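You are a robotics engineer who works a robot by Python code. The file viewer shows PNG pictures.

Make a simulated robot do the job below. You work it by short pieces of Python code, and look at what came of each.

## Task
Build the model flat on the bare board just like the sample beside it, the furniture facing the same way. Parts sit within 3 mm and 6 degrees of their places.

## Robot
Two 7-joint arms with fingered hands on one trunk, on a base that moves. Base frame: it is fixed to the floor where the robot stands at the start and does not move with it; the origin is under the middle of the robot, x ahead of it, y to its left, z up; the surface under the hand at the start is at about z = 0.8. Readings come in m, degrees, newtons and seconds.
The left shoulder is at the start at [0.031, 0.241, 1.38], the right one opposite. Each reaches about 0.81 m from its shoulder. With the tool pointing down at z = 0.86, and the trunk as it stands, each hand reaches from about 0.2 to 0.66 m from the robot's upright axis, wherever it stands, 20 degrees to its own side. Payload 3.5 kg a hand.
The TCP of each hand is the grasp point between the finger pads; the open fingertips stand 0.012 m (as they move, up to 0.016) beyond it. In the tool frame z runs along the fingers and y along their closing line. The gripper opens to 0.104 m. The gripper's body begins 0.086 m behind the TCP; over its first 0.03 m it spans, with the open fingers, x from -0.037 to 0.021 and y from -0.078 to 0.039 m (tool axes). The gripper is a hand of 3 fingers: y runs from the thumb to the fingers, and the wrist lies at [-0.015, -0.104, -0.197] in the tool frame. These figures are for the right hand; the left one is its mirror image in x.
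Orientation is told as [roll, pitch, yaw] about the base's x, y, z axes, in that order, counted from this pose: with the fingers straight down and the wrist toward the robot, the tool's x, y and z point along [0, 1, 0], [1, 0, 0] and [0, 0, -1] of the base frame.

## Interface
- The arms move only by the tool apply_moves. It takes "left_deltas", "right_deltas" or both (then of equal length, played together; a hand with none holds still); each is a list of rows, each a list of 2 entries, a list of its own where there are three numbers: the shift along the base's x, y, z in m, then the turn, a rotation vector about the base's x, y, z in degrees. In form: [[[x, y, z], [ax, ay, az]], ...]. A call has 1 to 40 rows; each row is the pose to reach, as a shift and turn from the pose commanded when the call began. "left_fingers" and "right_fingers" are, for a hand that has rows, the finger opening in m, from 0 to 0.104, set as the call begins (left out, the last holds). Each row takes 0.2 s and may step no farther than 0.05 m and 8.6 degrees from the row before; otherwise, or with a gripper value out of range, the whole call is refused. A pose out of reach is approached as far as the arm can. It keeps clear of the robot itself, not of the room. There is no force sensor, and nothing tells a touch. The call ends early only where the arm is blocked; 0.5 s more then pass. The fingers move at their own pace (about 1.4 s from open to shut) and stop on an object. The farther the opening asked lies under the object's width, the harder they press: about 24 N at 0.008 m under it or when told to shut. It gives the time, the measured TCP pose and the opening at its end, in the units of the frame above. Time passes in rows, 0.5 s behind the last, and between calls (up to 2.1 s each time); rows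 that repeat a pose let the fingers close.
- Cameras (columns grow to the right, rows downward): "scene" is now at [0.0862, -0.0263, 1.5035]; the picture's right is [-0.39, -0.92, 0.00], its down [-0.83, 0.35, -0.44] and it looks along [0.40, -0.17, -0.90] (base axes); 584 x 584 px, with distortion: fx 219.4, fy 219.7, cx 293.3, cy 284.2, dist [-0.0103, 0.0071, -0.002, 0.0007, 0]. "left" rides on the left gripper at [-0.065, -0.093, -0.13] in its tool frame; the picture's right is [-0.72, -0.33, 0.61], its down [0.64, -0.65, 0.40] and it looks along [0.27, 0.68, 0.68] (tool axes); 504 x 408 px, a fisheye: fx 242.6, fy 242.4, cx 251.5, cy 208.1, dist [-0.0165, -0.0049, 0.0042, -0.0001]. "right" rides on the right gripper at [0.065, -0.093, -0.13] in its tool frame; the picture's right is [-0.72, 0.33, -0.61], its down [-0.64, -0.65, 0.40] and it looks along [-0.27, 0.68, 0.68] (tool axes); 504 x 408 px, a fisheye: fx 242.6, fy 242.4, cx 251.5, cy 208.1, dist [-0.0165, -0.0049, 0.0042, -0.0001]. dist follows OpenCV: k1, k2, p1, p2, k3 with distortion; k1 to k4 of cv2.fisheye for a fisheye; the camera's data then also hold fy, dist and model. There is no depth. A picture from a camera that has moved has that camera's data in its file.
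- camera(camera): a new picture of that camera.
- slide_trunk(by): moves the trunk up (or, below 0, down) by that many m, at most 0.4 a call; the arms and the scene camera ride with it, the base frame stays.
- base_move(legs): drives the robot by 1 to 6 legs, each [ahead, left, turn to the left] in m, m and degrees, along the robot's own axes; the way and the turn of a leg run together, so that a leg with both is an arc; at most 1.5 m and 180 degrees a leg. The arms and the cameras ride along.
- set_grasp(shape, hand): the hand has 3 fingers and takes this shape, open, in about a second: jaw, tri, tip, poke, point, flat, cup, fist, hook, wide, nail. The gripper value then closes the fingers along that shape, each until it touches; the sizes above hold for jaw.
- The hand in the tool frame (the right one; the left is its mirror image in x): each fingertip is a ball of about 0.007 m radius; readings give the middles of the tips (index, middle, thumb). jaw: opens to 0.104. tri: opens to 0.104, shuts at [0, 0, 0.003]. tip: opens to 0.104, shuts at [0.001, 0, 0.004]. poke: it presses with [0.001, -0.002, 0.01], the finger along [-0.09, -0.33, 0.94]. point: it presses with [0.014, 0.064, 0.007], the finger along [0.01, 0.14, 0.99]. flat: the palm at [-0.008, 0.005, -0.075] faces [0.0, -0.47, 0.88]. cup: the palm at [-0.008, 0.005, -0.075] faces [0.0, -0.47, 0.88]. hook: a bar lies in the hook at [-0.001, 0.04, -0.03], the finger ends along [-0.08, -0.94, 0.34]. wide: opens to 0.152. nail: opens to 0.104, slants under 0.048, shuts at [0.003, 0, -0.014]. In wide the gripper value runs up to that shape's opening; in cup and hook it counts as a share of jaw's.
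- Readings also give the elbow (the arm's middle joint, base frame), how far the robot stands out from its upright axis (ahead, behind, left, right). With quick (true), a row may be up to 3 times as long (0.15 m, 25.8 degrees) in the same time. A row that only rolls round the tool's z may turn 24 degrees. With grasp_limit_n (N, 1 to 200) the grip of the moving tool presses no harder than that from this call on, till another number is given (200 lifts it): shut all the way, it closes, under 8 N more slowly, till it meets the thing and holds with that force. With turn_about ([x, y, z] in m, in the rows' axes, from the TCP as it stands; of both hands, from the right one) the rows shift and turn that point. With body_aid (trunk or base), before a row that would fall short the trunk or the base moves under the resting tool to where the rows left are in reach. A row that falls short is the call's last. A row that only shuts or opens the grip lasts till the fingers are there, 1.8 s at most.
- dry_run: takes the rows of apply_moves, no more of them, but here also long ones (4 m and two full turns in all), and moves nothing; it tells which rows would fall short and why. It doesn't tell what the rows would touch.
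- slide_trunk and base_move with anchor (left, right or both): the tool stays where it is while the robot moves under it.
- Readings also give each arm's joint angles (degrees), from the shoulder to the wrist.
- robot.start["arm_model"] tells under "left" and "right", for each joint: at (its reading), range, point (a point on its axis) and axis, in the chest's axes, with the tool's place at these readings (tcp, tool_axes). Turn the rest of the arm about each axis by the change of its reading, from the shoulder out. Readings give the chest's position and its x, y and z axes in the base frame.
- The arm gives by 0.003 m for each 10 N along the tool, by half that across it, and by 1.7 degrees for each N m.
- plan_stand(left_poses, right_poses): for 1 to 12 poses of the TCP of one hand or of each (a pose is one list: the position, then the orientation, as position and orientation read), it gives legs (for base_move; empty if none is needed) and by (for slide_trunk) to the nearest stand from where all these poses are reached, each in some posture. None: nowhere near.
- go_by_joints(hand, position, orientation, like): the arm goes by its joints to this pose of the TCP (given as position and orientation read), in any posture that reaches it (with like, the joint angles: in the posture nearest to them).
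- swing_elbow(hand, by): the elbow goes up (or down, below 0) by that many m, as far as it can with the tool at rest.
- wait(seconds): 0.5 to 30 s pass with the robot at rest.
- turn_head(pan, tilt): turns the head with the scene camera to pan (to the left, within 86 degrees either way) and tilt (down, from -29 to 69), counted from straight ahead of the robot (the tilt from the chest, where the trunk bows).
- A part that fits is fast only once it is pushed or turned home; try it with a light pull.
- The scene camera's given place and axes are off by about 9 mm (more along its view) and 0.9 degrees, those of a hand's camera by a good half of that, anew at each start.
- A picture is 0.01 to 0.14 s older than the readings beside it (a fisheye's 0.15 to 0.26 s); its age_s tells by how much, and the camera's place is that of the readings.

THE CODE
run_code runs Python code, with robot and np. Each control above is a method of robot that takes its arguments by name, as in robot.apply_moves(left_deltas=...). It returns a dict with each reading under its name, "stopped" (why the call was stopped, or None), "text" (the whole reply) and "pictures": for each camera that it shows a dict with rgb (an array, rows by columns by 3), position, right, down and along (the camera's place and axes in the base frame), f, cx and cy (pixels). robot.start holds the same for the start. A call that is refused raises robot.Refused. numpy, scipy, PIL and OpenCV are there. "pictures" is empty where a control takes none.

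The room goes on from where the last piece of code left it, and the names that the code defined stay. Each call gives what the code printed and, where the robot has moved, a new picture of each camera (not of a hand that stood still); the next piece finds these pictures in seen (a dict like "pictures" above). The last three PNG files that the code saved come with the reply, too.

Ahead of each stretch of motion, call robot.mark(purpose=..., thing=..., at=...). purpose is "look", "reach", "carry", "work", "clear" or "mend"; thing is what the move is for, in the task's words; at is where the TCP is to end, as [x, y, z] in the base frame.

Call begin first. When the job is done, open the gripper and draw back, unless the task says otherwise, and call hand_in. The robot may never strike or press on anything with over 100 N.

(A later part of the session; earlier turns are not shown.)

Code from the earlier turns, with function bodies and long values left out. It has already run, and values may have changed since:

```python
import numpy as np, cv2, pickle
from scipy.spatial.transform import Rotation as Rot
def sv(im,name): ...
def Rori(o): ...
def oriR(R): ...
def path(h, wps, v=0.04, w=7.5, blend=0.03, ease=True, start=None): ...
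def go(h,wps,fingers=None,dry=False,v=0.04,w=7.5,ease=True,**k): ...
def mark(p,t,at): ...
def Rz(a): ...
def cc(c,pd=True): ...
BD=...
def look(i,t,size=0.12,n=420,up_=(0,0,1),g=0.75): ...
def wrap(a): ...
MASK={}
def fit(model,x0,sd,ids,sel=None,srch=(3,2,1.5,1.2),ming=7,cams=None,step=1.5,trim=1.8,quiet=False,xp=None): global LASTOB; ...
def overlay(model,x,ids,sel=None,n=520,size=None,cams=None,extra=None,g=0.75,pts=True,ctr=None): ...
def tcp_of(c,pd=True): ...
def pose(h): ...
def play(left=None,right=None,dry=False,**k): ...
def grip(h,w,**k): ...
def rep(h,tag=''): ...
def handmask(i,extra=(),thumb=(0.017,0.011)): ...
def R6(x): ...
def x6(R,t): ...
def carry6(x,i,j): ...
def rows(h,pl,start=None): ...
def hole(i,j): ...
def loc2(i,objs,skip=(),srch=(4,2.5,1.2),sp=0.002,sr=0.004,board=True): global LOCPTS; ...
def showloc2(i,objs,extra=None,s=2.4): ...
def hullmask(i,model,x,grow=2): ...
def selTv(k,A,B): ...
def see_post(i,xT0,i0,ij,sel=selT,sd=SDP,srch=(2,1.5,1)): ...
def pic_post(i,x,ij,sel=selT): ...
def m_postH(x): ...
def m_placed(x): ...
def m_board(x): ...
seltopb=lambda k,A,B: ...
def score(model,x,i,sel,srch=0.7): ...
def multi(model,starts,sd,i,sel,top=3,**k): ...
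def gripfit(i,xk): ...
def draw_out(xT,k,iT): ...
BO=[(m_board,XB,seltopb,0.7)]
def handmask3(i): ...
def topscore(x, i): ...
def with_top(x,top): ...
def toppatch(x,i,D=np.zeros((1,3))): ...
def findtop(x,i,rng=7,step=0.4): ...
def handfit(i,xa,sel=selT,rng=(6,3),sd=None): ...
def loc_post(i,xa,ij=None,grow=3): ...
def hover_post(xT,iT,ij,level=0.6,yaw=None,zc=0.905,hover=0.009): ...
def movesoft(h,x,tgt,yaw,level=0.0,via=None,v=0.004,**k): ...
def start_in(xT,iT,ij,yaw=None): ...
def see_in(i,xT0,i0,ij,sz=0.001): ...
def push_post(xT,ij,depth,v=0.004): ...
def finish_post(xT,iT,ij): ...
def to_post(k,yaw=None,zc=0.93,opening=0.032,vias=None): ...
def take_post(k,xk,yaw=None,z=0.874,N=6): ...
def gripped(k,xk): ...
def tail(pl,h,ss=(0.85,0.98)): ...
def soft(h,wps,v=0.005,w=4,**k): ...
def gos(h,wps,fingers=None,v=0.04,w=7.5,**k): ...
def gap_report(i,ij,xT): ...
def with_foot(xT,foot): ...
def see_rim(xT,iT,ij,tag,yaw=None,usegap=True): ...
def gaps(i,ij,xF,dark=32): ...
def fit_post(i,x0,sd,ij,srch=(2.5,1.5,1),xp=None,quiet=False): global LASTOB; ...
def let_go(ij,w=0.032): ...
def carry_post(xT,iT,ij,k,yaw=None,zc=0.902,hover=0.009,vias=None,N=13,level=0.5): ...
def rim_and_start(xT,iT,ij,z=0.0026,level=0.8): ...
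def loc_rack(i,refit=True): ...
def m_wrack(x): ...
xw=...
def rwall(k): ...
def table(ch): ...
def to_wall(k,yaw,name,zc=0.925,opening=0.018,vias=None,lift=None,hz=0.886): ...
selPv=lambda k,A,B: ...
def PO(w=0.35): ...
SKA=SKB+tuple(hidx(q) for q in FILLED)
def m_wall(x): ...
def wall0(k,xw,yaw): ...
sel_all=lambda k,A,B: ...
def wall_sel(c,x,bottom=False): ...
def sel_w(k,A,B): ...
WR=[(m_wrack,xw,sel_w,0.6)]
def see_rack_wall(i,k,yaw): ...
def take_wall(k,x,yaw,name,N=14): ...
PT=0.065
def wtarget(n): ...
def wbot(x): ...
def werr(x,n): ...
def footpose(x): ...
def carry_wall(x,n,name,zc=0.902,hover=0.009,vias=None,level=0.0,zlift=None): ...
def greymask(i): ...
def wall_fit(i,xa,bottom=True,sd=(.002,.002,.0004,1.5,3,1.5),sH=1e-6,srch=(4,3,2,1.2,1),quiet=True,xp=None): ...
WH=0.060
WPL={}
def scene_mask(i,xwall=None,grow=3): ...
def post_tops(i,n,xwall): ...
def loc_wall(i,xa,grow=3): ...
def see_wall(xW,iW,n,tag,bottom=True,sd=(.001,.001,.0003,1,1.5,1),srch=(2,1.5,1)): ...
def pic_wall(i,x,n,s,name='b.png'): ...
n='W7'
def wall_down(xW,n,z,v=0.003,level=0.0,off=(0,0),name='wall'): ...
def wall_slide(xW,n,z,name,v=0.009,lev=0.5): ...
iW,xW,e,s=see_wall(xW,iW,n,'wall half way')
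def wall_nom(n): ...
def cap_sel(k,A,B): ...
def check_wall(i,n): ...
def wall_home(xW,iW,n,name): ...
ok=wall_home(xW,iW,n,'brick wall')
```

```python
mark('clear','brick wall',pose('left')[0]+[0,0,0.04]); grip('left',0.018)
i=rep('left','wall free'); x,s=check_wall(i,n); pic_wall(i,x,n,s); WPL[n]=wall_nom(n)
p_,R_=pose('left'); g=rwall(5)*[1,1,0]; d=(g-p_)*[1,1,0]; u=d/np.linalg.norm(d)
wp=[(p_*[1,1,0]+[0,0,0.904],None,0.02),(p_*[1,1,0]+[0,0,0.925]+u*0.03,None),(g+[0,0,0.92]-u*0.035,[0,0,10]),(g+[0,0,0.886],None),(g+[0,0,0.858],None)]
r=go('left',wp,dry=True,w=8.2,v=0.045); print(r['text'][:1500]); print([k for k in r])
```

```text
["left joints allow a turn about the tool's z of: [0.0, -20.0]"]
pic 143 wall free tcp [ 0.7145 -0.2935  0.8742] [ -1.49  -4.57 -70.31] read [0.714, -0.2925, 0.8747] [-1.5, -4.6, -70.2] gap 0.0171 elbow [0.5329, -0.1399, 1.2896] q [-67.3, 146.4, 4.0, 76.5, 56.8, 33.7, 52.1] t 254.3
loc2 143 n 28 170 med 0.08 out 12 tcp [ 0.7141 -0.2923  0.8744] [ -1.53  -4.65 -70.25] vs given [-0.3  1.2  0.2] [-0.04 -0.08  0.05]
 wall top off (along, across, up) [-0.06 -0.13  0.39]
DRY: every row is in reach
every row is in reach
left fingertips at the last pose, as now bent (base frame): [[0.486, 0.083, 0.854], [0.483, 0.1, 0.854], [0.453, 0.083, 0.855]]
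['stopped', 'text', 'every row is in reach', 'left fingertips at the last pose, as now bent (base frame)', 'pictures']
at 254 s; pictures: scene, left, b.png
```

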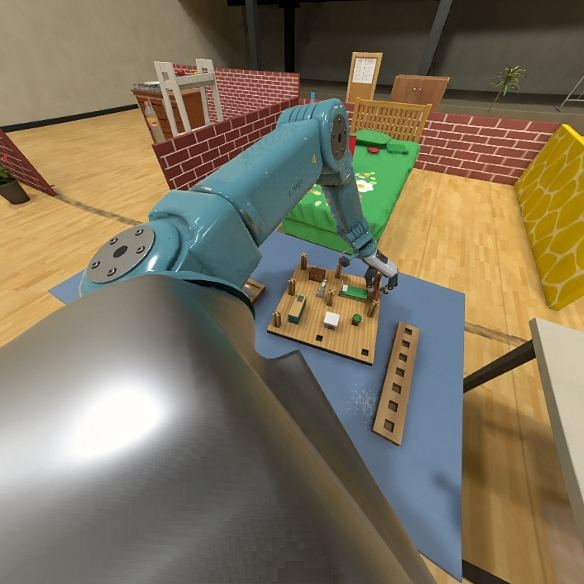

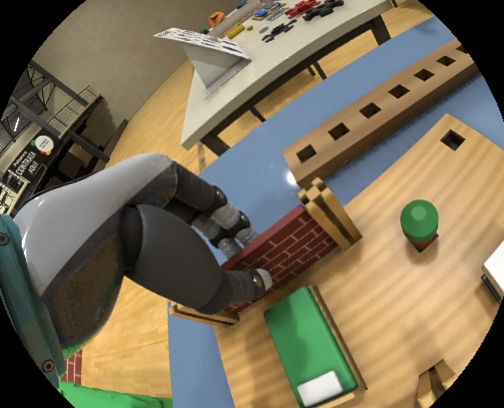

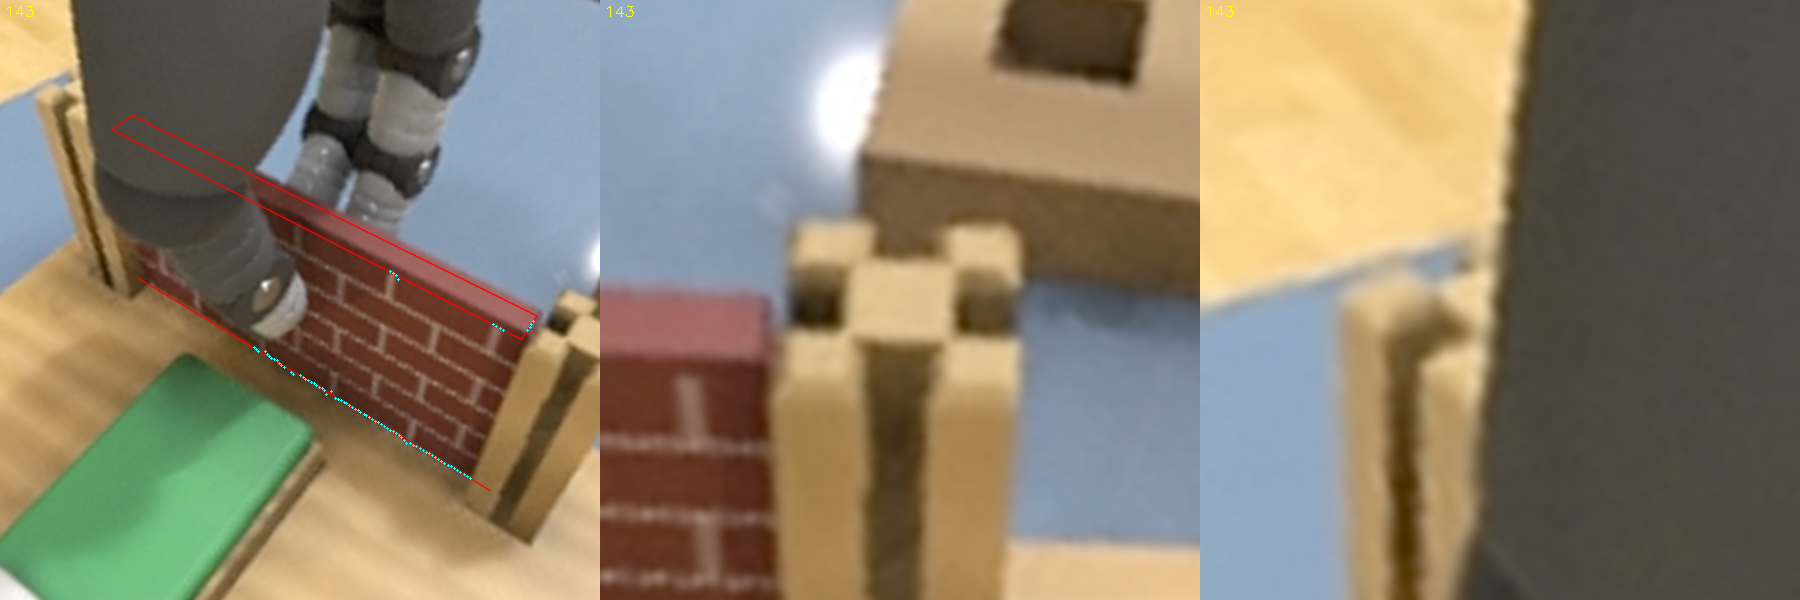

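```python
i=143; x0=wall_nom(n); x0[2]+=0.003; x0[8]=0.063
s0=wall_sel(cc(i),x0,True); s=lambda k,A,B:s0(k,A,B) and abs(A[2]-B[2])<0.01 and not(k<12 and abs(A[1]-B[1])>0.001)
x=fit(m_wall,x0,[.0005,.0002,.002,.2,.1,.1,1e-6,1e-6,.002,1e-6,1e-6,1e-6],[i],sel=s,srch=(2,1.5,1),trim=2,step=1,ming=6); print('top',(x[2]-BD[2])*1000,'bottom',(x[2]-x[8]-BD[2])*1000)
# sample: blue wall's cap against its posts, two views
ims=[look(3,[0.607,0.335,0.87],0.10,600)['rgb'],look(6,[0.607,0.335,0.87],0.10,600)['rgb'],look(135,[0.55,0.33,0.86],0.16,600)['rgb']]
sv(np.vstack([np.hstack(overlay(m_wall,x,[i],sel=s,n=600,size=0.15)+[look(143,hole(0,-1)+[0.02,0.01,0.03],0.08,600)['rgb'],look(142,hole(0,-1)+[0.02,0.01,0.03],0.08,600)['rgb']]),np.hstack(ims)]),'b.png')
```

```text
fit [ 0.7184 -0.2917  0.8835 18.9115  0.0685 -0.0396  0.1203  0.004   0.0619  0.108   0.007   0.003 ] 
 sd [0.0002 0.0002 0.0003 0.1175 0.0985 0.0964 0.     0.     0.0003 0.     0.     0.    ] [(143, 158, 0.18)]
top 62.686811511966646 bottom 0.7415570584566877
at 254 s; pictures: b.png
```

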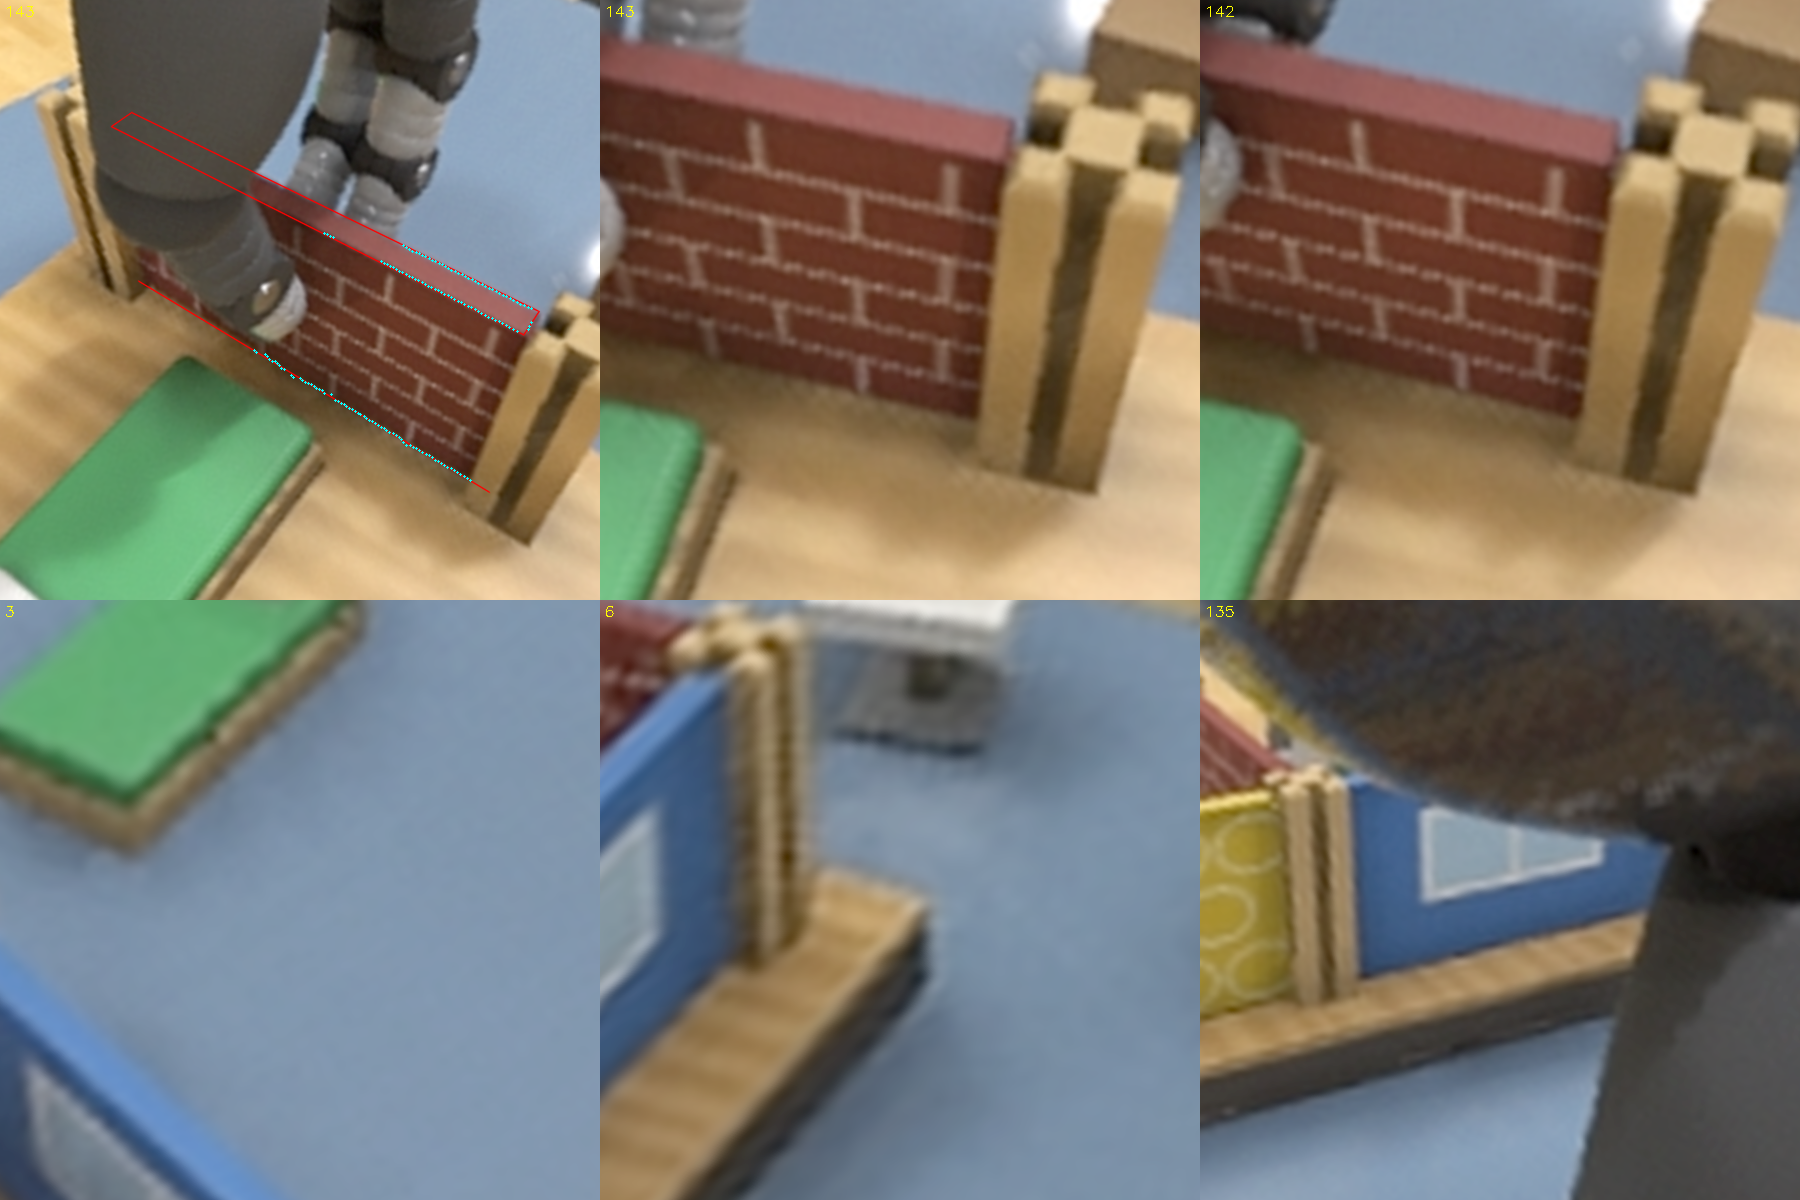

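```python
WH=0.062; WPL['W7']=wall_nom('W7')
LEAN=np.array([-1.0,3.2])   # wall's axis in the tool frame, degrees
def place_ori(n):
    t,yw=wtarget(n); R=Rori([0,0,yw-90]); return R@Rot.from_rotvec([-LEAN[1],LEAN[0],0],degrees=True).as_matrix()
print(oriR(place_ori('W7')).round(2))
def chain(k,yaw,n,pre=True,show=True):
    p_,R_=pose('left'); g=rwall(k)*[1,1,0]; t,yw=wtarget(n); t=t*[1,1,0]; Ry=Rori([0,0,yaw]); Rp=place_ori(n)
    u=(g-p_)*[1,1,0]; u/=np.linalg.norm(u); u2=(t-g)/np.linalg.norm(t-g)
    pl=[(p_*[1,1,0]+[0,0,0.904],R_),(p_*[1,1,0]+[0,0,0.925]+u*0.03,R_),(g+[0,0,0.92]-u*0.035,Ry),(g+[0,0,0.886],Ry),(g+[0,0,0.857],Ry)] if pre else []
    pl+=[(g+[0,0,0.93],Ry),(g+[0,0,0.956]+u2*0.04,Ry),(t+[0,0,0.96]-u2*0.02,Rp),(t+[0,0,0.94],Rp),(t+[0,0,0.905],Rp),(t+[0,0,0.868],Rp)]
    r=robot.dry_run(left_deltas=rows('left',pl)); print(k,yaw,n,r['text'][:500] if not r['text'].startswith('every') else 'ok'); return r['text'].startswith('every')
for k,yaw,nn in ((5,10,'W6'),(3,10,'W3'),(1,10,'W4'),(4,10,'W5'),(4,-170,'W5'),(2,-170,'W2'),(0,-170,'W1')):
    try: chain(k,yaw,nn)
    except robot.Refused as ex: print(k,'refused',ex)
```

```text
[ -1.    -3.2  -70.88]
5 10 W6 ok
3 10 W3 ok
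1 10 W4 left hand would fall short: row 8, 9, 10, 11 (row 8: joint 4 at its end (1 is at the shoulder); short by 0.464 m and 10.0 degrees; another posture of the arm reaches the last pose; with body_aid the robot looks for a place from which the rows are in reach)
left fingertips at the last pose, as now bent (base frame): [[0.776, -0.209, 0.865], [0.771, -0.193, 0.865], [0.744, -0.214, 0.864]]
4 10 W5 ok
4 -170 W5 ok
2 -170 W2 ok
0 -170 W1 ok
at 254 s; pictures: scene
```

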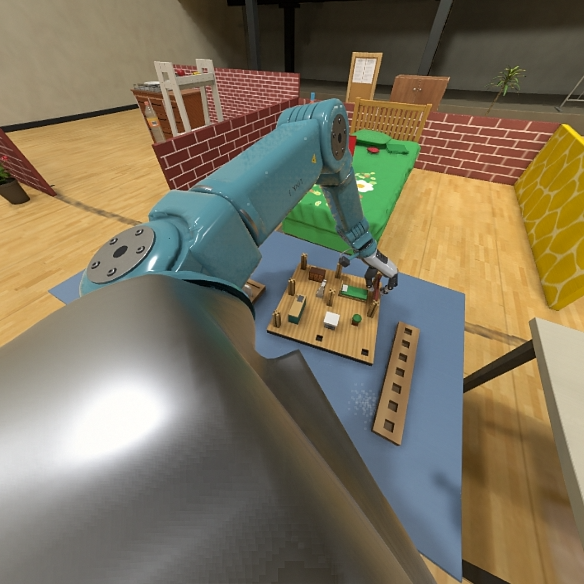

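```python
def WO(w=0.5): return [(m_wall,x,lambda k,A,B:k>=12 and min(A[2],B[2])>-0.001 and abs(A[0]-B[0])>0.05,w) for x in WPL.values()]
def loc_rackw(i):
    handmask(i,thumb=(0.015,0.009)); loc2(i,WR+BO+PO(0.25),skip=SKA)
k=5; n='W6'; name='white door wall'; yaw=xw[3]
mark('clear','brick wall',pose('left')[0]+[0,0,0.035])
i=to_wall(k,yaw,name,lift=0.904)
if i:
    loc_rackw(i); x=see_rack_wall(i,k,yaw); sv(showloc2(i,WR+BO,s=1.6),'b.png')
```

```text
DRY: every row is in reach
["left joints allow a turn about the tool's z of: [320.0, -130.0]"]
pic 144 over wall 5 tcp [0.4701 0.0851 0.8865] [ 0.25 -0.15  9.91] read [0.4692, 0.0853, 0.8859] [0.2, -0.1, 9.9] gap 0.0172 elbow [0.1904, 0.1023, 1.3035] q [69.9, 129.6, -119.0, 121.0, 7.1, -16.7, 91.4] t 258.0
loc2 144 n 0 871 med 0.16 out 95 tcp [0.4706 0.0831 0.8864] [ 0.01 -0.25  9.78] vs given [ 0.6 -2.  -0.1] [-0.24 -0.09 -0.12]
 wall 5 off [-0.08 -0.06 -0.02] [0.5  0.68 0.5 ]
at 258 s; pictures: scene, left, b.png
```

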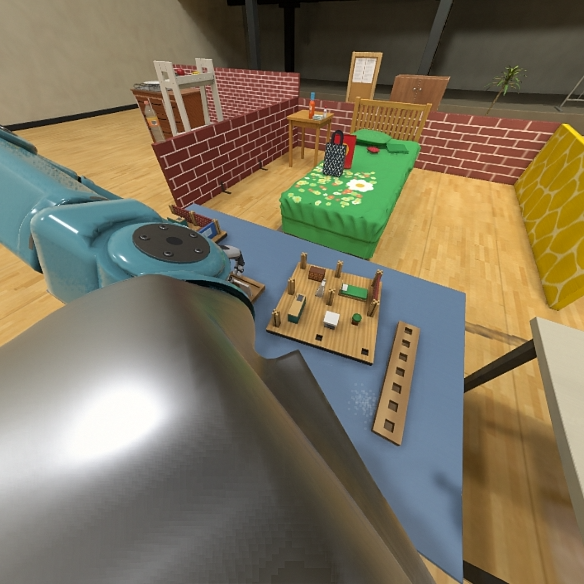

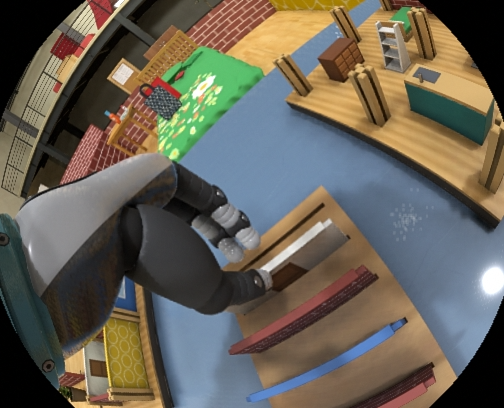

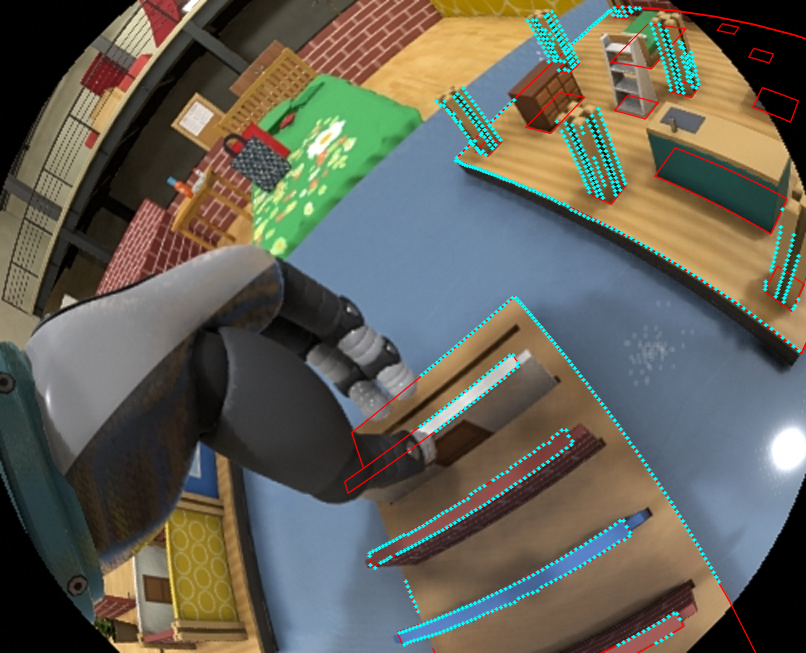

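```python
def predict_inhand(x,i):
    p_,R_=tcp_of(i); z=R_@np.r_[np.radians(LEAN),-1]; z/=np.linalg.norm(z); R=Rot.align_vectors([z],[R6(x)[:,2]])[0].as_matrix()@R6(x)
    g=x[:3]-R6(x)[:,2]*0.012+R_@[0.0006,0,0]; y=np.r_[x6(R,g+z*0.012),x[6:]]; y[8]=WH; return y
def carry_wall(x,iW,n,name,zc=0.902,hover=0.008,vias=None,zlift=0.875,dry=False):
    t,yw=wtarget(n); p_,R_=pose('left'); xp=predict_inhand(x,iW); x=footpose(xp)
    dy=wrap(yw-x[3]); dy=dy if abs(dy)<=135 else wrap(dy+180)
    D=Rz(dy)@Rot.from_rotvec([-x[4],-x[5],0],degrees=True).as_matrix(); f=lambda q:np.array(q)+D@(p_-x[:3])
    d=(t-x[:3])*[1,1,0]; u=d/np.linalg.norm(d); dz=zc-x[2]; zl=zlift-x[2]
    mid=vias if vias is not None else [(p_+[0,0,dz]+u*0.04,None)]
    wp=[(p_+[0,0,0.02],None,0.010),(p_+[0,0,zl],None,0.035)]+mid+[(f(t*[1,1,0]+[0,0,zc+0.004]-u*0.02),D@R_),(f(t*[1,1,0]+[0,0,zc]),None,0.03),(f(t+[0,0,PT+hover]),None,0.012)]
    r=go('left',wp+[(f(t+[0,0,0.03]),None),(f(t-[0,0,0.006]),None)],dry=True,w=8.2,v=0.045)
    if not r['text'].startswith('every') or dry: print(r['text'][:700]); return None
    mark('carry',name,f(t+[0,0,PT+hover])); 
    play(left=rows('left',tail(path('left',wp,w=8.2,v=0.045),'left',(0.85,0.98))))
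    i=rep('left','wall over posts'); loc_wall(i,carry6(xp,iW,i),5); xa=carry6(xp,iW,i); werr(xa,n)
    x,s=wall_fit(i,xa,srch=(3,2,1.5,1)); werr(x,n); pic_wall(i,x,n,s); post_tops(i,n,x); return i,x
res=take_wall(k,x,yaw,name)
if res:
    iW,xW=res; res=carry_wall(xW,iW,n,name)
    if res: iW,xW=res
```

```text
["left joints allow a turn about the tool's z of: [320.0, -130.0]"]
pic 145 around wall tcp [0.4682 0.0853 0.8576] [-0.08  0.34  9.88] read [0.4694, 0.0855, 0.8585] [-0.1, 0.4, 9.8] gap 0.0155 elbow [0.1946, 0.1078, 1.2766] q [76.8, 127.3, -126.1, 117.3, 4.2, -17.0, 91.6] t 259.2
loc2 145 n 0 785 med 0.15 out 111 tcp [0.4693 0.0836 0.8581] [ 0.06 -0.15  9.78] vs given [ 1.1 -1.6  0.5] [ 0.14 -0.48 -0.1 ]
 wall off the jaw [ 0.59  0.27 -8.29] [[-0.0058, 0.0144, 0.0042], [0.0106, 0.0138, 0.0038], [-0.0007, -0.0149, 0.0023]]
["left joints allow a turn about the tool's z of: [320.0, -130.0]"]
pic 146 wall gripped tcp [0.4684 0.0853 0.8579] [-0.07  0.28  9.91] read [0.4696, 0.0856, 0.8587] [-0.1, 0.3, 10.0] gap 0.0 elbow [0.1946, 0.1078, 1.2766] q [76.8, 127.4, -126.1, 117.4, 4.2, -17.1, 91.6] t 260.7
loc2 146 n 0 754 med 0.16 out 114 tcp [0.4694 0.0835 0.8572] [-0.18  0.23  9.79] vs given [ 0.9 -1.8 -0.7] [-0.11 -0.05 -0.13]
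 gripped: moved [-0.77 -0.49  0.02] [ 0.4   0.91 -1.01] in tool [ 1.9 -1.  -9.2] [[-0.0069, 0.0043, 0.0035], [0.011, 0.0047, 0.004], [0.0001, -0.0093, 0.0025]]
DRY: every row is in reach
["left joints allow a turn about the tool's z of: [250.0, -80.0]"]
pic 147 wall over posts tcp [ 0.6364 -0.2509  0.948 ] [-0.85 -3.1  18.05] read [0.6369, -0.2501, 0.9497] [-0.7, -3.1, 18.1] gap 0.0 elbow [0.4557, 0.0022, 1.1629] q [60.5, 66.4, -70.7, 126.8, 31.6, -94.0, 100.2] t 264.3
loc2 147 n 34 341 med 0.11 out 42 tcp [ 0.6371 -0.2526  0.9476] [-0.7  -3.26 18.01] vs given [ 0.7 -1.7 -0.4] [ 0.16 -0.15 -0.03]
 near foot [1.54 0.01 8.64] far foot [ 1.53 -0.11  9.27] yaw -0.06 lean along -0.30 across 0.06
 top in tool [ 2.2  0.3 -9. ] axis [0.1 5. ] H 0.062
 near foot [-0.02  3.12  9.66] far foot [-0.08 -0.28  7.89] yaw -1.63 lean along 0.80 across -1.75
 post tops off [[0.14, -0.11], [0.23, -0.39]]
at 264 s; pictures: scene, left, a.png, b.png
```

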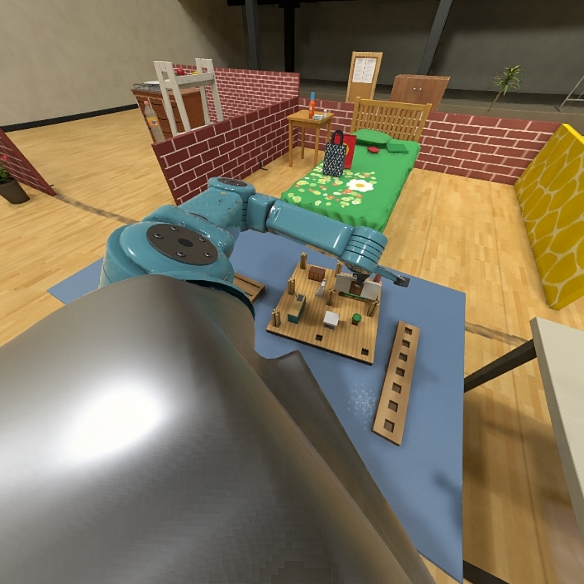

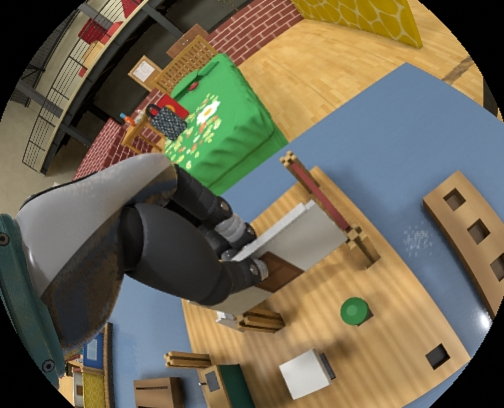

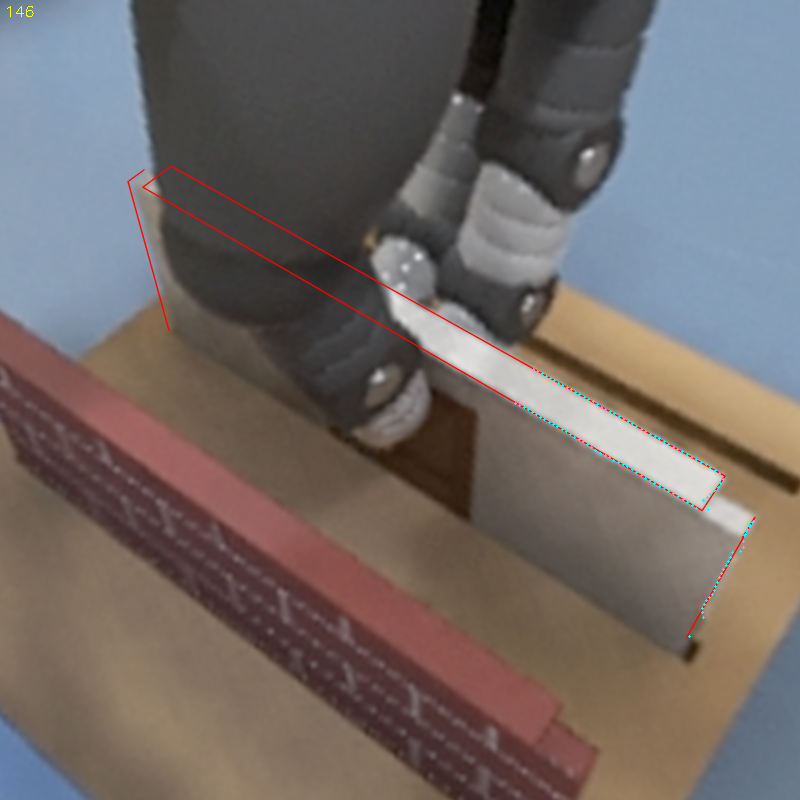

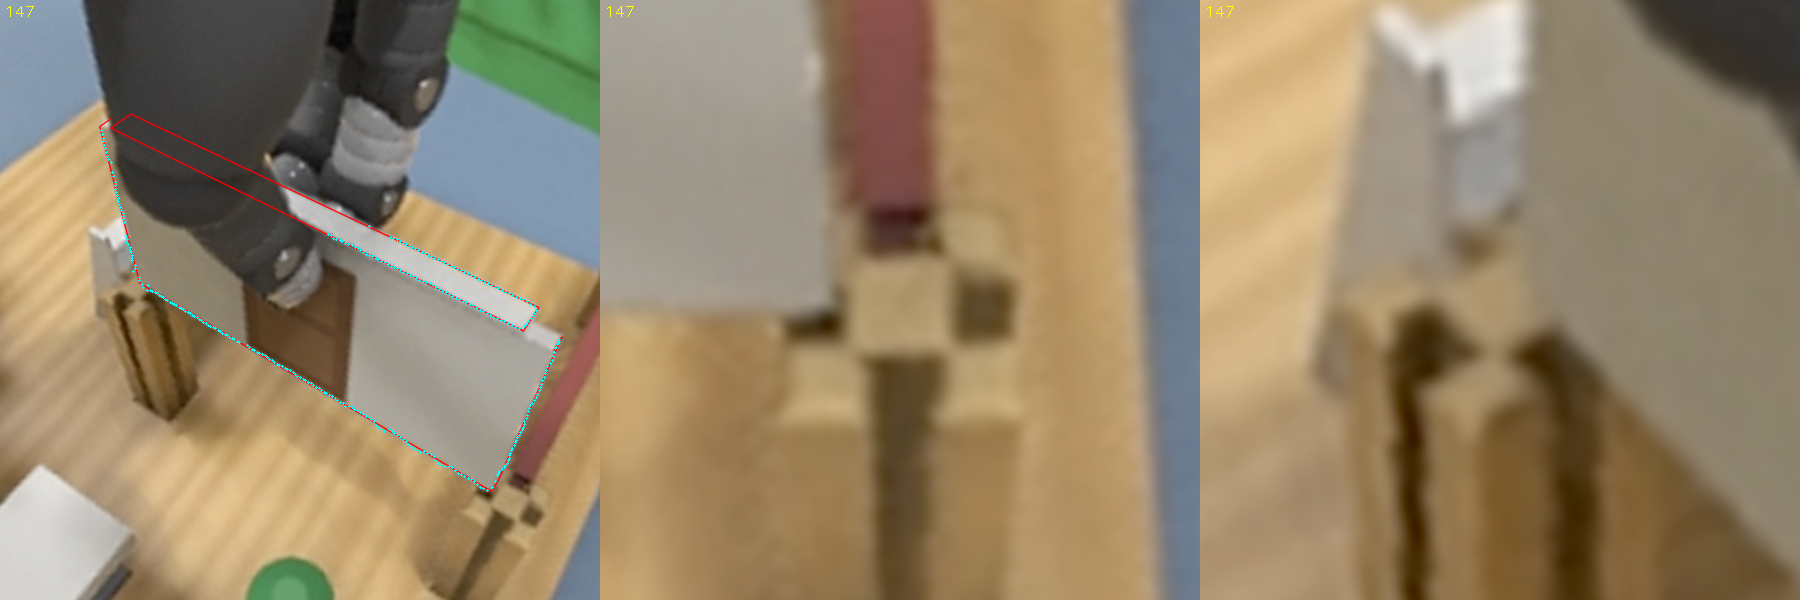

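```python
def wall_to_posts(xW,iW,n,name,z=0.0028,off=(0,0)):
    t,yw=wtarget(n); mark('carry',name,t+[0,0,PT+0.055])
    movesoft('left',footpose(xW),t+Rz(yw)@np.r_[off,0]+[0,0,PT+z],yw,level=1,v=0.005,w=3)
    iW,xW,e,s=see_wall(xW,iW,n,'wall at posts'); pic_wall(iW,xW,n,s,'a.png'); return iW,xW,e
def wall_start(xW,iW,n,name,off=(0,0)):
    wall_down(xW,n,PT-0.007,off=off,name=name)
    iW,xW,e,s=see_wall(xW,iW,n,'wall started',sd=(.0005,.0005,.001,.5,.5,1)); pic_wall(iW,xW,n,s); return iW,xW,e
iW,xW,e=wall_to_posts(xW,iW,n,name,off=(0.0002,-0.0002))
if np.abs(e[:,0]).max()<0.001 and np.abs(e[:,1]).max()<0.0013 and e[:,2].min()>0.0008:
    iW,xW,e=wall_start(xW,iW,n,name,off=(0.0002,-0.0002))
```

```text
["left joints allow a turn about the tool's z of: [260.0, -70.0]"]
pic 148 wall at posts tcp [ 0.6372 -0.2528  0.9417] [ 0.29 -4.69 19.74] read [0.6373, -0.2518, 0.9415] [0.2, -4.6, 19.7] gap 0.0 elbow [0.4636, -0.008, 1.153] q [59.9, 64.1, -71.7, 125.9, 28.8, -97.0, 102.0] t 265.3
loc2 148 n 32 389 med 0.13 out 43 tcp [ 0.6377 -0.2541  0.9418] [ 0.28 -4.81 19.78] vs given [ 0.5 -1.3  0.1] [-0.02 -0.12  0.04]
 near foot [-0.89 -0.28  2.86] far foot [-0.89  0.15  3.15] yaw 0.21 lean along -0.14 across -0.18
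 top in tool [ 2.2  0.4 -9. ] axis [0.1 5.1] H 0.062
 near foot [-0.82 -0.19  2.86] far foot [-0.82  0.28  3.27] yaw 0.22 lean along -0.20 across -0.30
["left joints allow a turn about the tool's z of: [260.0, -70.0]"]
pic 149 wall started tcp [ 0.6368 -0.2511  0.9322] [ 0.21 -4.7  19.83] read [0.6371, -0.2515, 0.9312] [0.2, -4.7, 19.8] gap 0.0 elbow [0.4603, -0.0067, 1.151] q [58.7, 64.0, -72.3, 125.2, 27.5, -95.8, 102.6] t 266.6
loc2 149 n 27 394 med 0.14 out 44 tcp [ 0.6378 -0.2522  0.9319] [ 0.21 -4.64 19.77] vs given [ 1.  -1.2 -0.3] [ 0.01  0.06 -0.06]
 near foot [ 0.89 -0.68 -7.02] far foot [ 0.89 -0.25 -6.74] yaw 0.21 lean along -0.13 across -0.47
 top in tool [ 1.9  0.3 -9. ] axis [-0.9  4.8] H 0.062
 near foot [ 1.66 -1.64 -8.07] far foot [ 1.63  0.17 -5.7 ] yaw 0.86 lean along -1.13 across -0.14
at 267 s; pictures: scene, left, a.png, b.png
```

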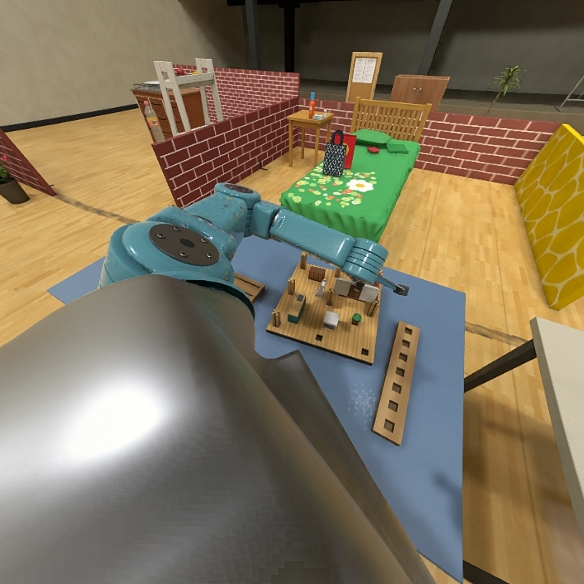

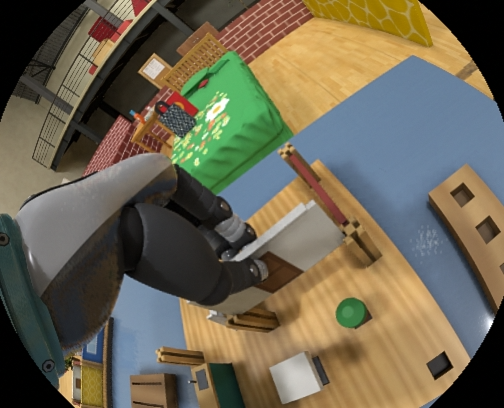

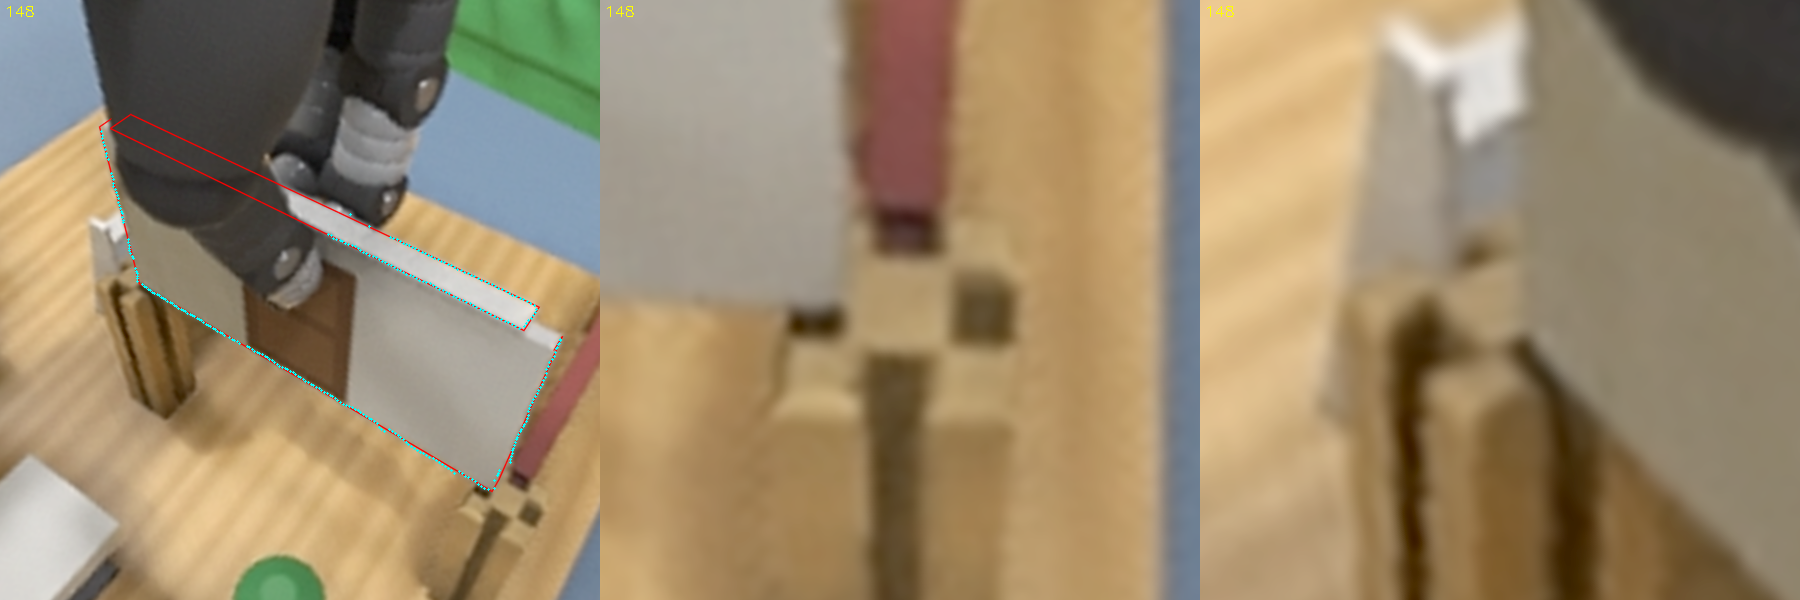

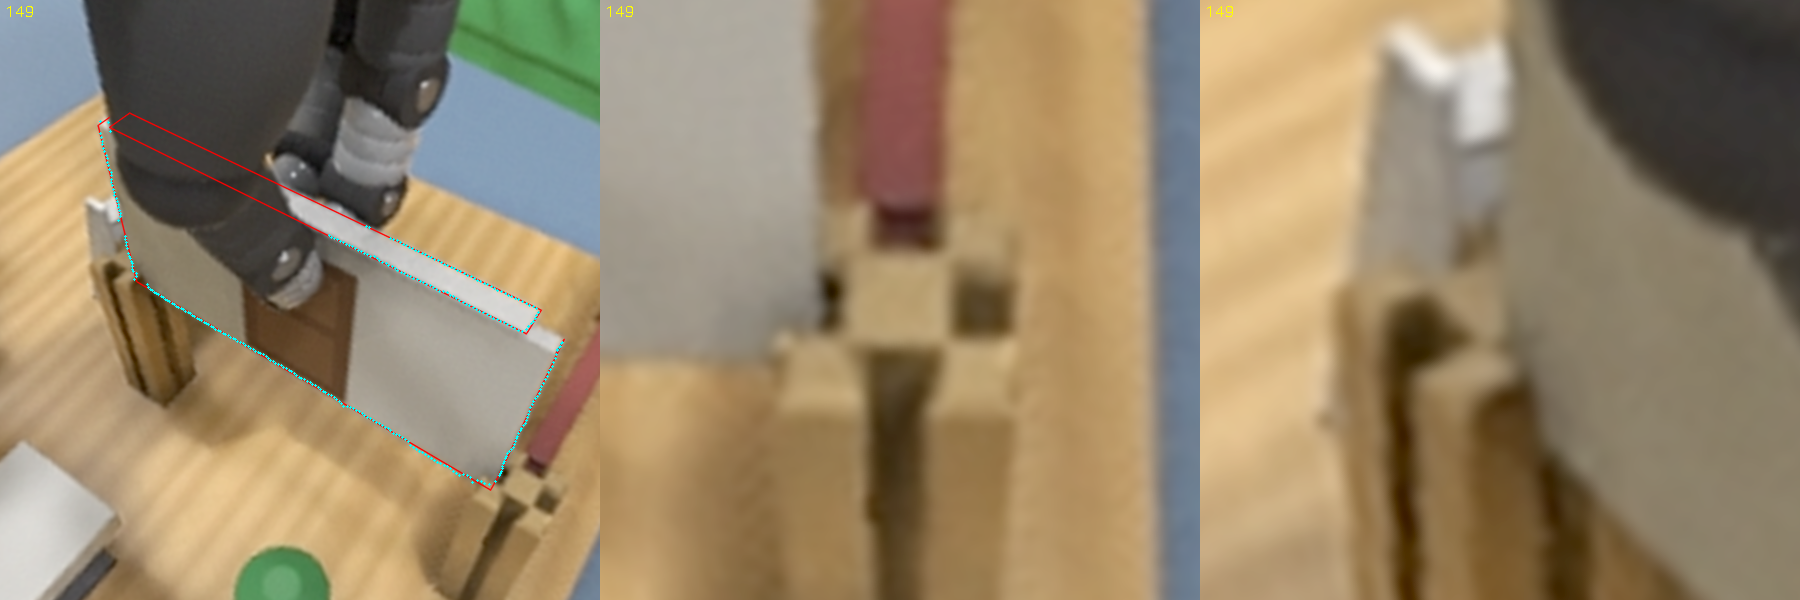

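```python
def wall_slide(xW,n,z,name,v=0.009,lev=0.5,gain=0.8):
    t,yw=wtarget(n); xF=footpose(xW); p_,R_=pose('left'); Rw=Rz(yw)
    g=xW[:3]-R6(xW)[:,2]*0.012; e=Rw.T@(g-t); d=Rw@np.array([-e[0]*gain,-e[1]*gain,0])+[0,0,t[2]+z-xF[2]]
    D=Rot.from_rotvec(-lev*np.r_[xW[4:6],0],degrees=True).as_matrix(); print(' slide',(Rw.T@d*1000).round(1))
    mark('work',name,p_+d); soft('left',[(p_+d*[1,1,0.3],D@R_),(p_+d,None)],v=v)
def wall_mid(xW,iW,n,name,z=0.02,lev=0.7):
    wall_slide(xW,n,z,name,lev=lev)
    i=rep('left','wall half way'); loc_wall(i,carry6(xW,iW,i)); xa=carry6(xW,iW,i); werr(xa,n)
    s0=wall_sel(cc(i),xa,True); s=lambda k,A,B:s0(k,A,B) and abs(A[2]-B[2])<0.01
    x=fit(m_wall,xa,[.0007,.0005,.001,.3,.3,.3]+[1e-6]*6,[i],sel=s,srch=(2,1.5,1),trim=1.2,step=1,ming=6,quiet=True); werr(x,n); pic_wall(i,x,n,s,'a.png'); return i,x
iW,xW=wall_mid(xW,iW,n,name)
```

```text
slide [ -0.5   0.7 -38.1]
["left joints allow a turn about the tool's z of: [70.0, -80.0]"]
pic 150 wall half way tcp [ 0.6364 -0.2524  0.8928] [-0.57 -4.83 19.77] read [0.6365, -0.2514, 0.8936] [-0.6, -4.9, 19.9] gap 0.0 elbow [0.4611, -0.0112, 1.1362] q [54.2, 62.5, -74.3, 121.8, 22.0, -91.5, 105.4] t 268.1
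loc2 150 n 25 362 med 0.17 out 63 tcp [ 0.6367 -0.2535  0.8948] [-0.52 -4.83 19.82] vs given [ 0.3 -1.2  2.1] [0.05 0.   0.05]
 near foot [  0.08  -0.41 -44.36] far foot [  0.07   1.38 -43.54] yaw 0.85 lean along -0.40 across 0.05
 near foot [  0.33  -0.6  -44.98] far foot [  0.32   0.39 -43.7 ] yaw 0.47 lean along -0.61 across 0.36
at 268 s; pictures: scene, left, a.png
```

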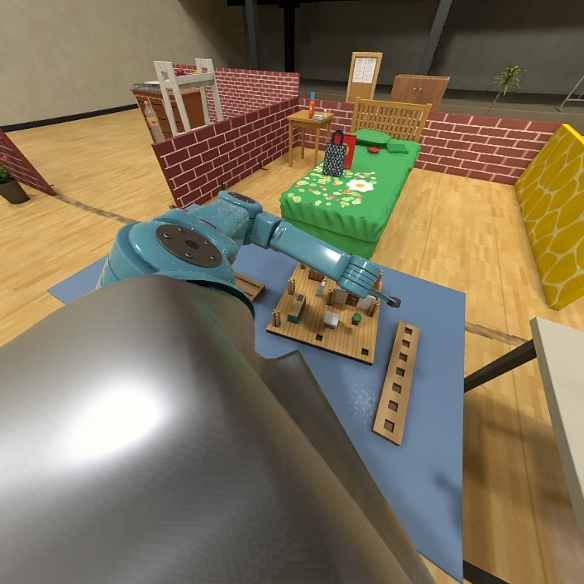

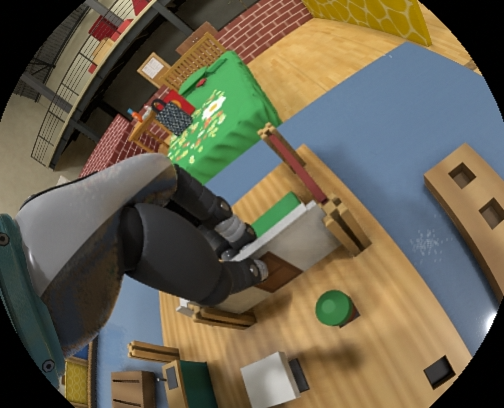

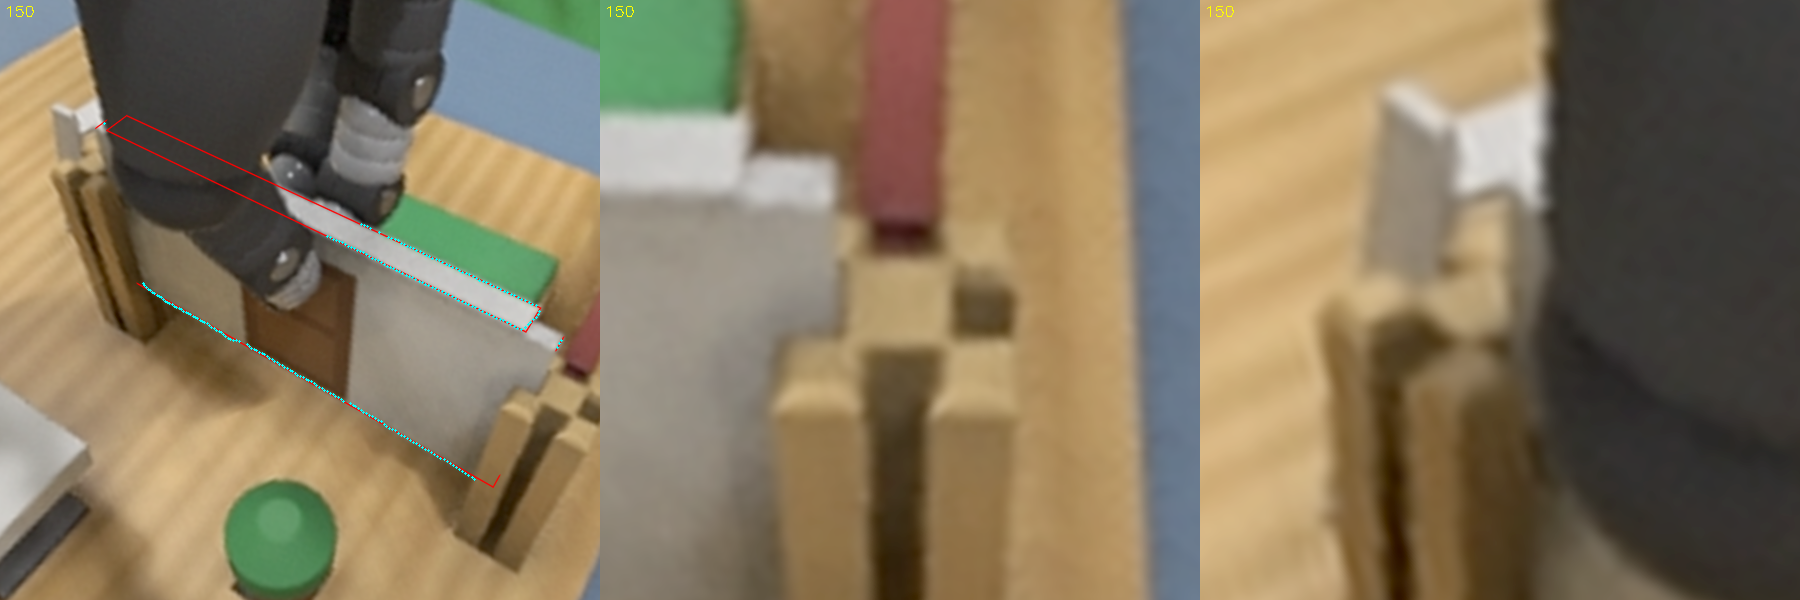

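```python
def wall_slide(xW,n,z,name,v=0.009,lev=0.5,gain=0.8):
    t,yw=wtarget(n); xF=footpose(xW); p_,R_=pose('left'); Rw=Rz(yw)
    g=xW[:3]-R6(xW)[:,2]*0.012; e=Rw.T@(g-t); d=Rw@np.array([-e[0]*gain,-e[1]*gain,0])+[0,0,t[2]+z-xF[2]]
    D=Rz(-0.7*wrap(xW[3]-yw))@Rot.from_rotvec(-lev*np.r_[xW[4:6],0],degrees=True).as_matrix(); print(' slide',(Rw.T@d*1000).round(1))
    mark('work',name,p_+d); soft('left',[(p_+d*[1,1,0.3],D@R_),(p_+d,None)],v=v)
def check_wall(i,n):
    x0=wall_nom(n); MASK[i]=handmask(i,thumb=(0.015,0.009)).copy()|hullmask(i,m_wall,x0,2); loc2(i,BO+PO(0.25),skip=SKA); handmask(i,thumb=(0.015,0.009))
    s0=wall_sel(cc(i),x0,True); s=lambda k,A,B:s0(k,A,B) and abs(A[2]-B[2])<0.01 and not(k<12 and abs(A[1]-B[1])>0.001)
    x=fit(m_wall,x0,[.0005,.0004,.002,.3,.3,.3]+[1e-6]*6,[i],sel=s,srch=(2,1.5,1),trim=2,step=1,ming=6,quiet=True)
    print(' wall top off (along, across, up)',(Rz(-x0[3])@(x[:3]-x0[:3])*1000).round(2)); return x,s
def wall_home(xW,iW,n,name):
    wall_slide(xW,n,-0.002,name,v=0.008,lev=0.3)
    i=rep('left','wall home'); loc_wall(i,carry6(xW,iW,i)); xa=carry6(xW,iW,i); print(' top above board (carried) %.1f'%((xa[2]-BD[2])*1000))
    if xa[2]-BD[2]>WH+0.002: pic_wall(i,xa,n,None); return False
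    mark('clear',name,pose('left')[0]+[0,0,0.04]); grip('left',0.018)
    i=rep('left','wall free'); x,s=check_wall(i,n); pic_wall(i,x,n,s,'a.png'); WPL[n]=wall_nom(n); return abs(x[2]-BD[2]-WH)<0.002
ok=wall_home(xW,iW,n,name); print(ok)
for k_,yaw_,nn in ((4,10,'W5'),(4,-170,'W5'),(3,10,'W3')): chain(k_,yaw_,nn)
```

```text
slide [  0.2  -0.2 -22.7]
["left joints allow a turn about the tool's z of: [70.0, -80.0]"]
pic 151 wall home tcp [ 0.6361 -0.2515  0.8738] [-0.69 -5.06 19.51] read [0.6371, -0.2517, 0.8733] [-0.7, -5.0, 19.4] gap 0.0 elbow [0.4558, -0.0139, 1.1297] q [52.0, 61.5, -75.2, 119.5, 19.2, -89.0, 106.2] t 269.2
loc2 151 n 23 381 med 0.13 out 37 tcp [ 0.637  -0.2528  0.8741] [-0.59 -4.95 19.37] vs given [ 0.9 -1.3  0.2] [ 0.11  0.11 -0.14]
 top above board (carried) 61.9
["left joints allow a turn about the tool's z of: [70.0, -80.0]"]
pic 152 wall free tcp [ 0.6346 -0.2526  0.8709] [-0.52 -4.88 19.3 ] read [0.6366, -0.2526, 0.8696] [-0.6, -4.8, 19.4] gap 0.0185 elbow [0.4544, -0.0104, 1.1287] q [51.8, 61.4, -75.4, 119.3, 19.1, -88.8, 106.3] t 270.5
loc2 152 n 24 293 med 0.13 out 32 tcp [ 0.6361 -0.2533  0.8706] [-0.56 -4.89 19.33] vs given [ 1.6 -0.7 -0.3] [-0.03 -0.    0.03]
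 wall top off (along, across, up) [0.25 0.06 1.71]
True
4 10 W5 ok
4 -170 W5 left hand would fall short: row 8, 9, 10, 11 (row 8: joint 6, 7 at its end (1 is at the shoulder); short by 0.121 m and 41.0 degrees; another posture of the arm reaches the last pose; with body_aid the robot looks for a place from which the rows are in reach)
left fingertips at the last pose, as now bent (base frame): [[0.675, -0.184, 0.865], [0.693, -0.178, 0.865], [0.671, -0.151, 0.864]]
3 10 W3 left hand would fall short: row 3, 4 (row 3: joint 4 at its end (1 is at the shoulder); short by 0.23 m and 7.0 degrees; another posture of the arm reaches the last pose; with body_aid the robot looks for a place from which the rows are in reach)
left fingertips at the last pose, as now bent (base frame): [[0.734, -0.085, 0.865], [0.728, -0.067, 0.865], [0.701, -0.09, 0.864]]
at 270 s; pictures: scene, left, a.png
```

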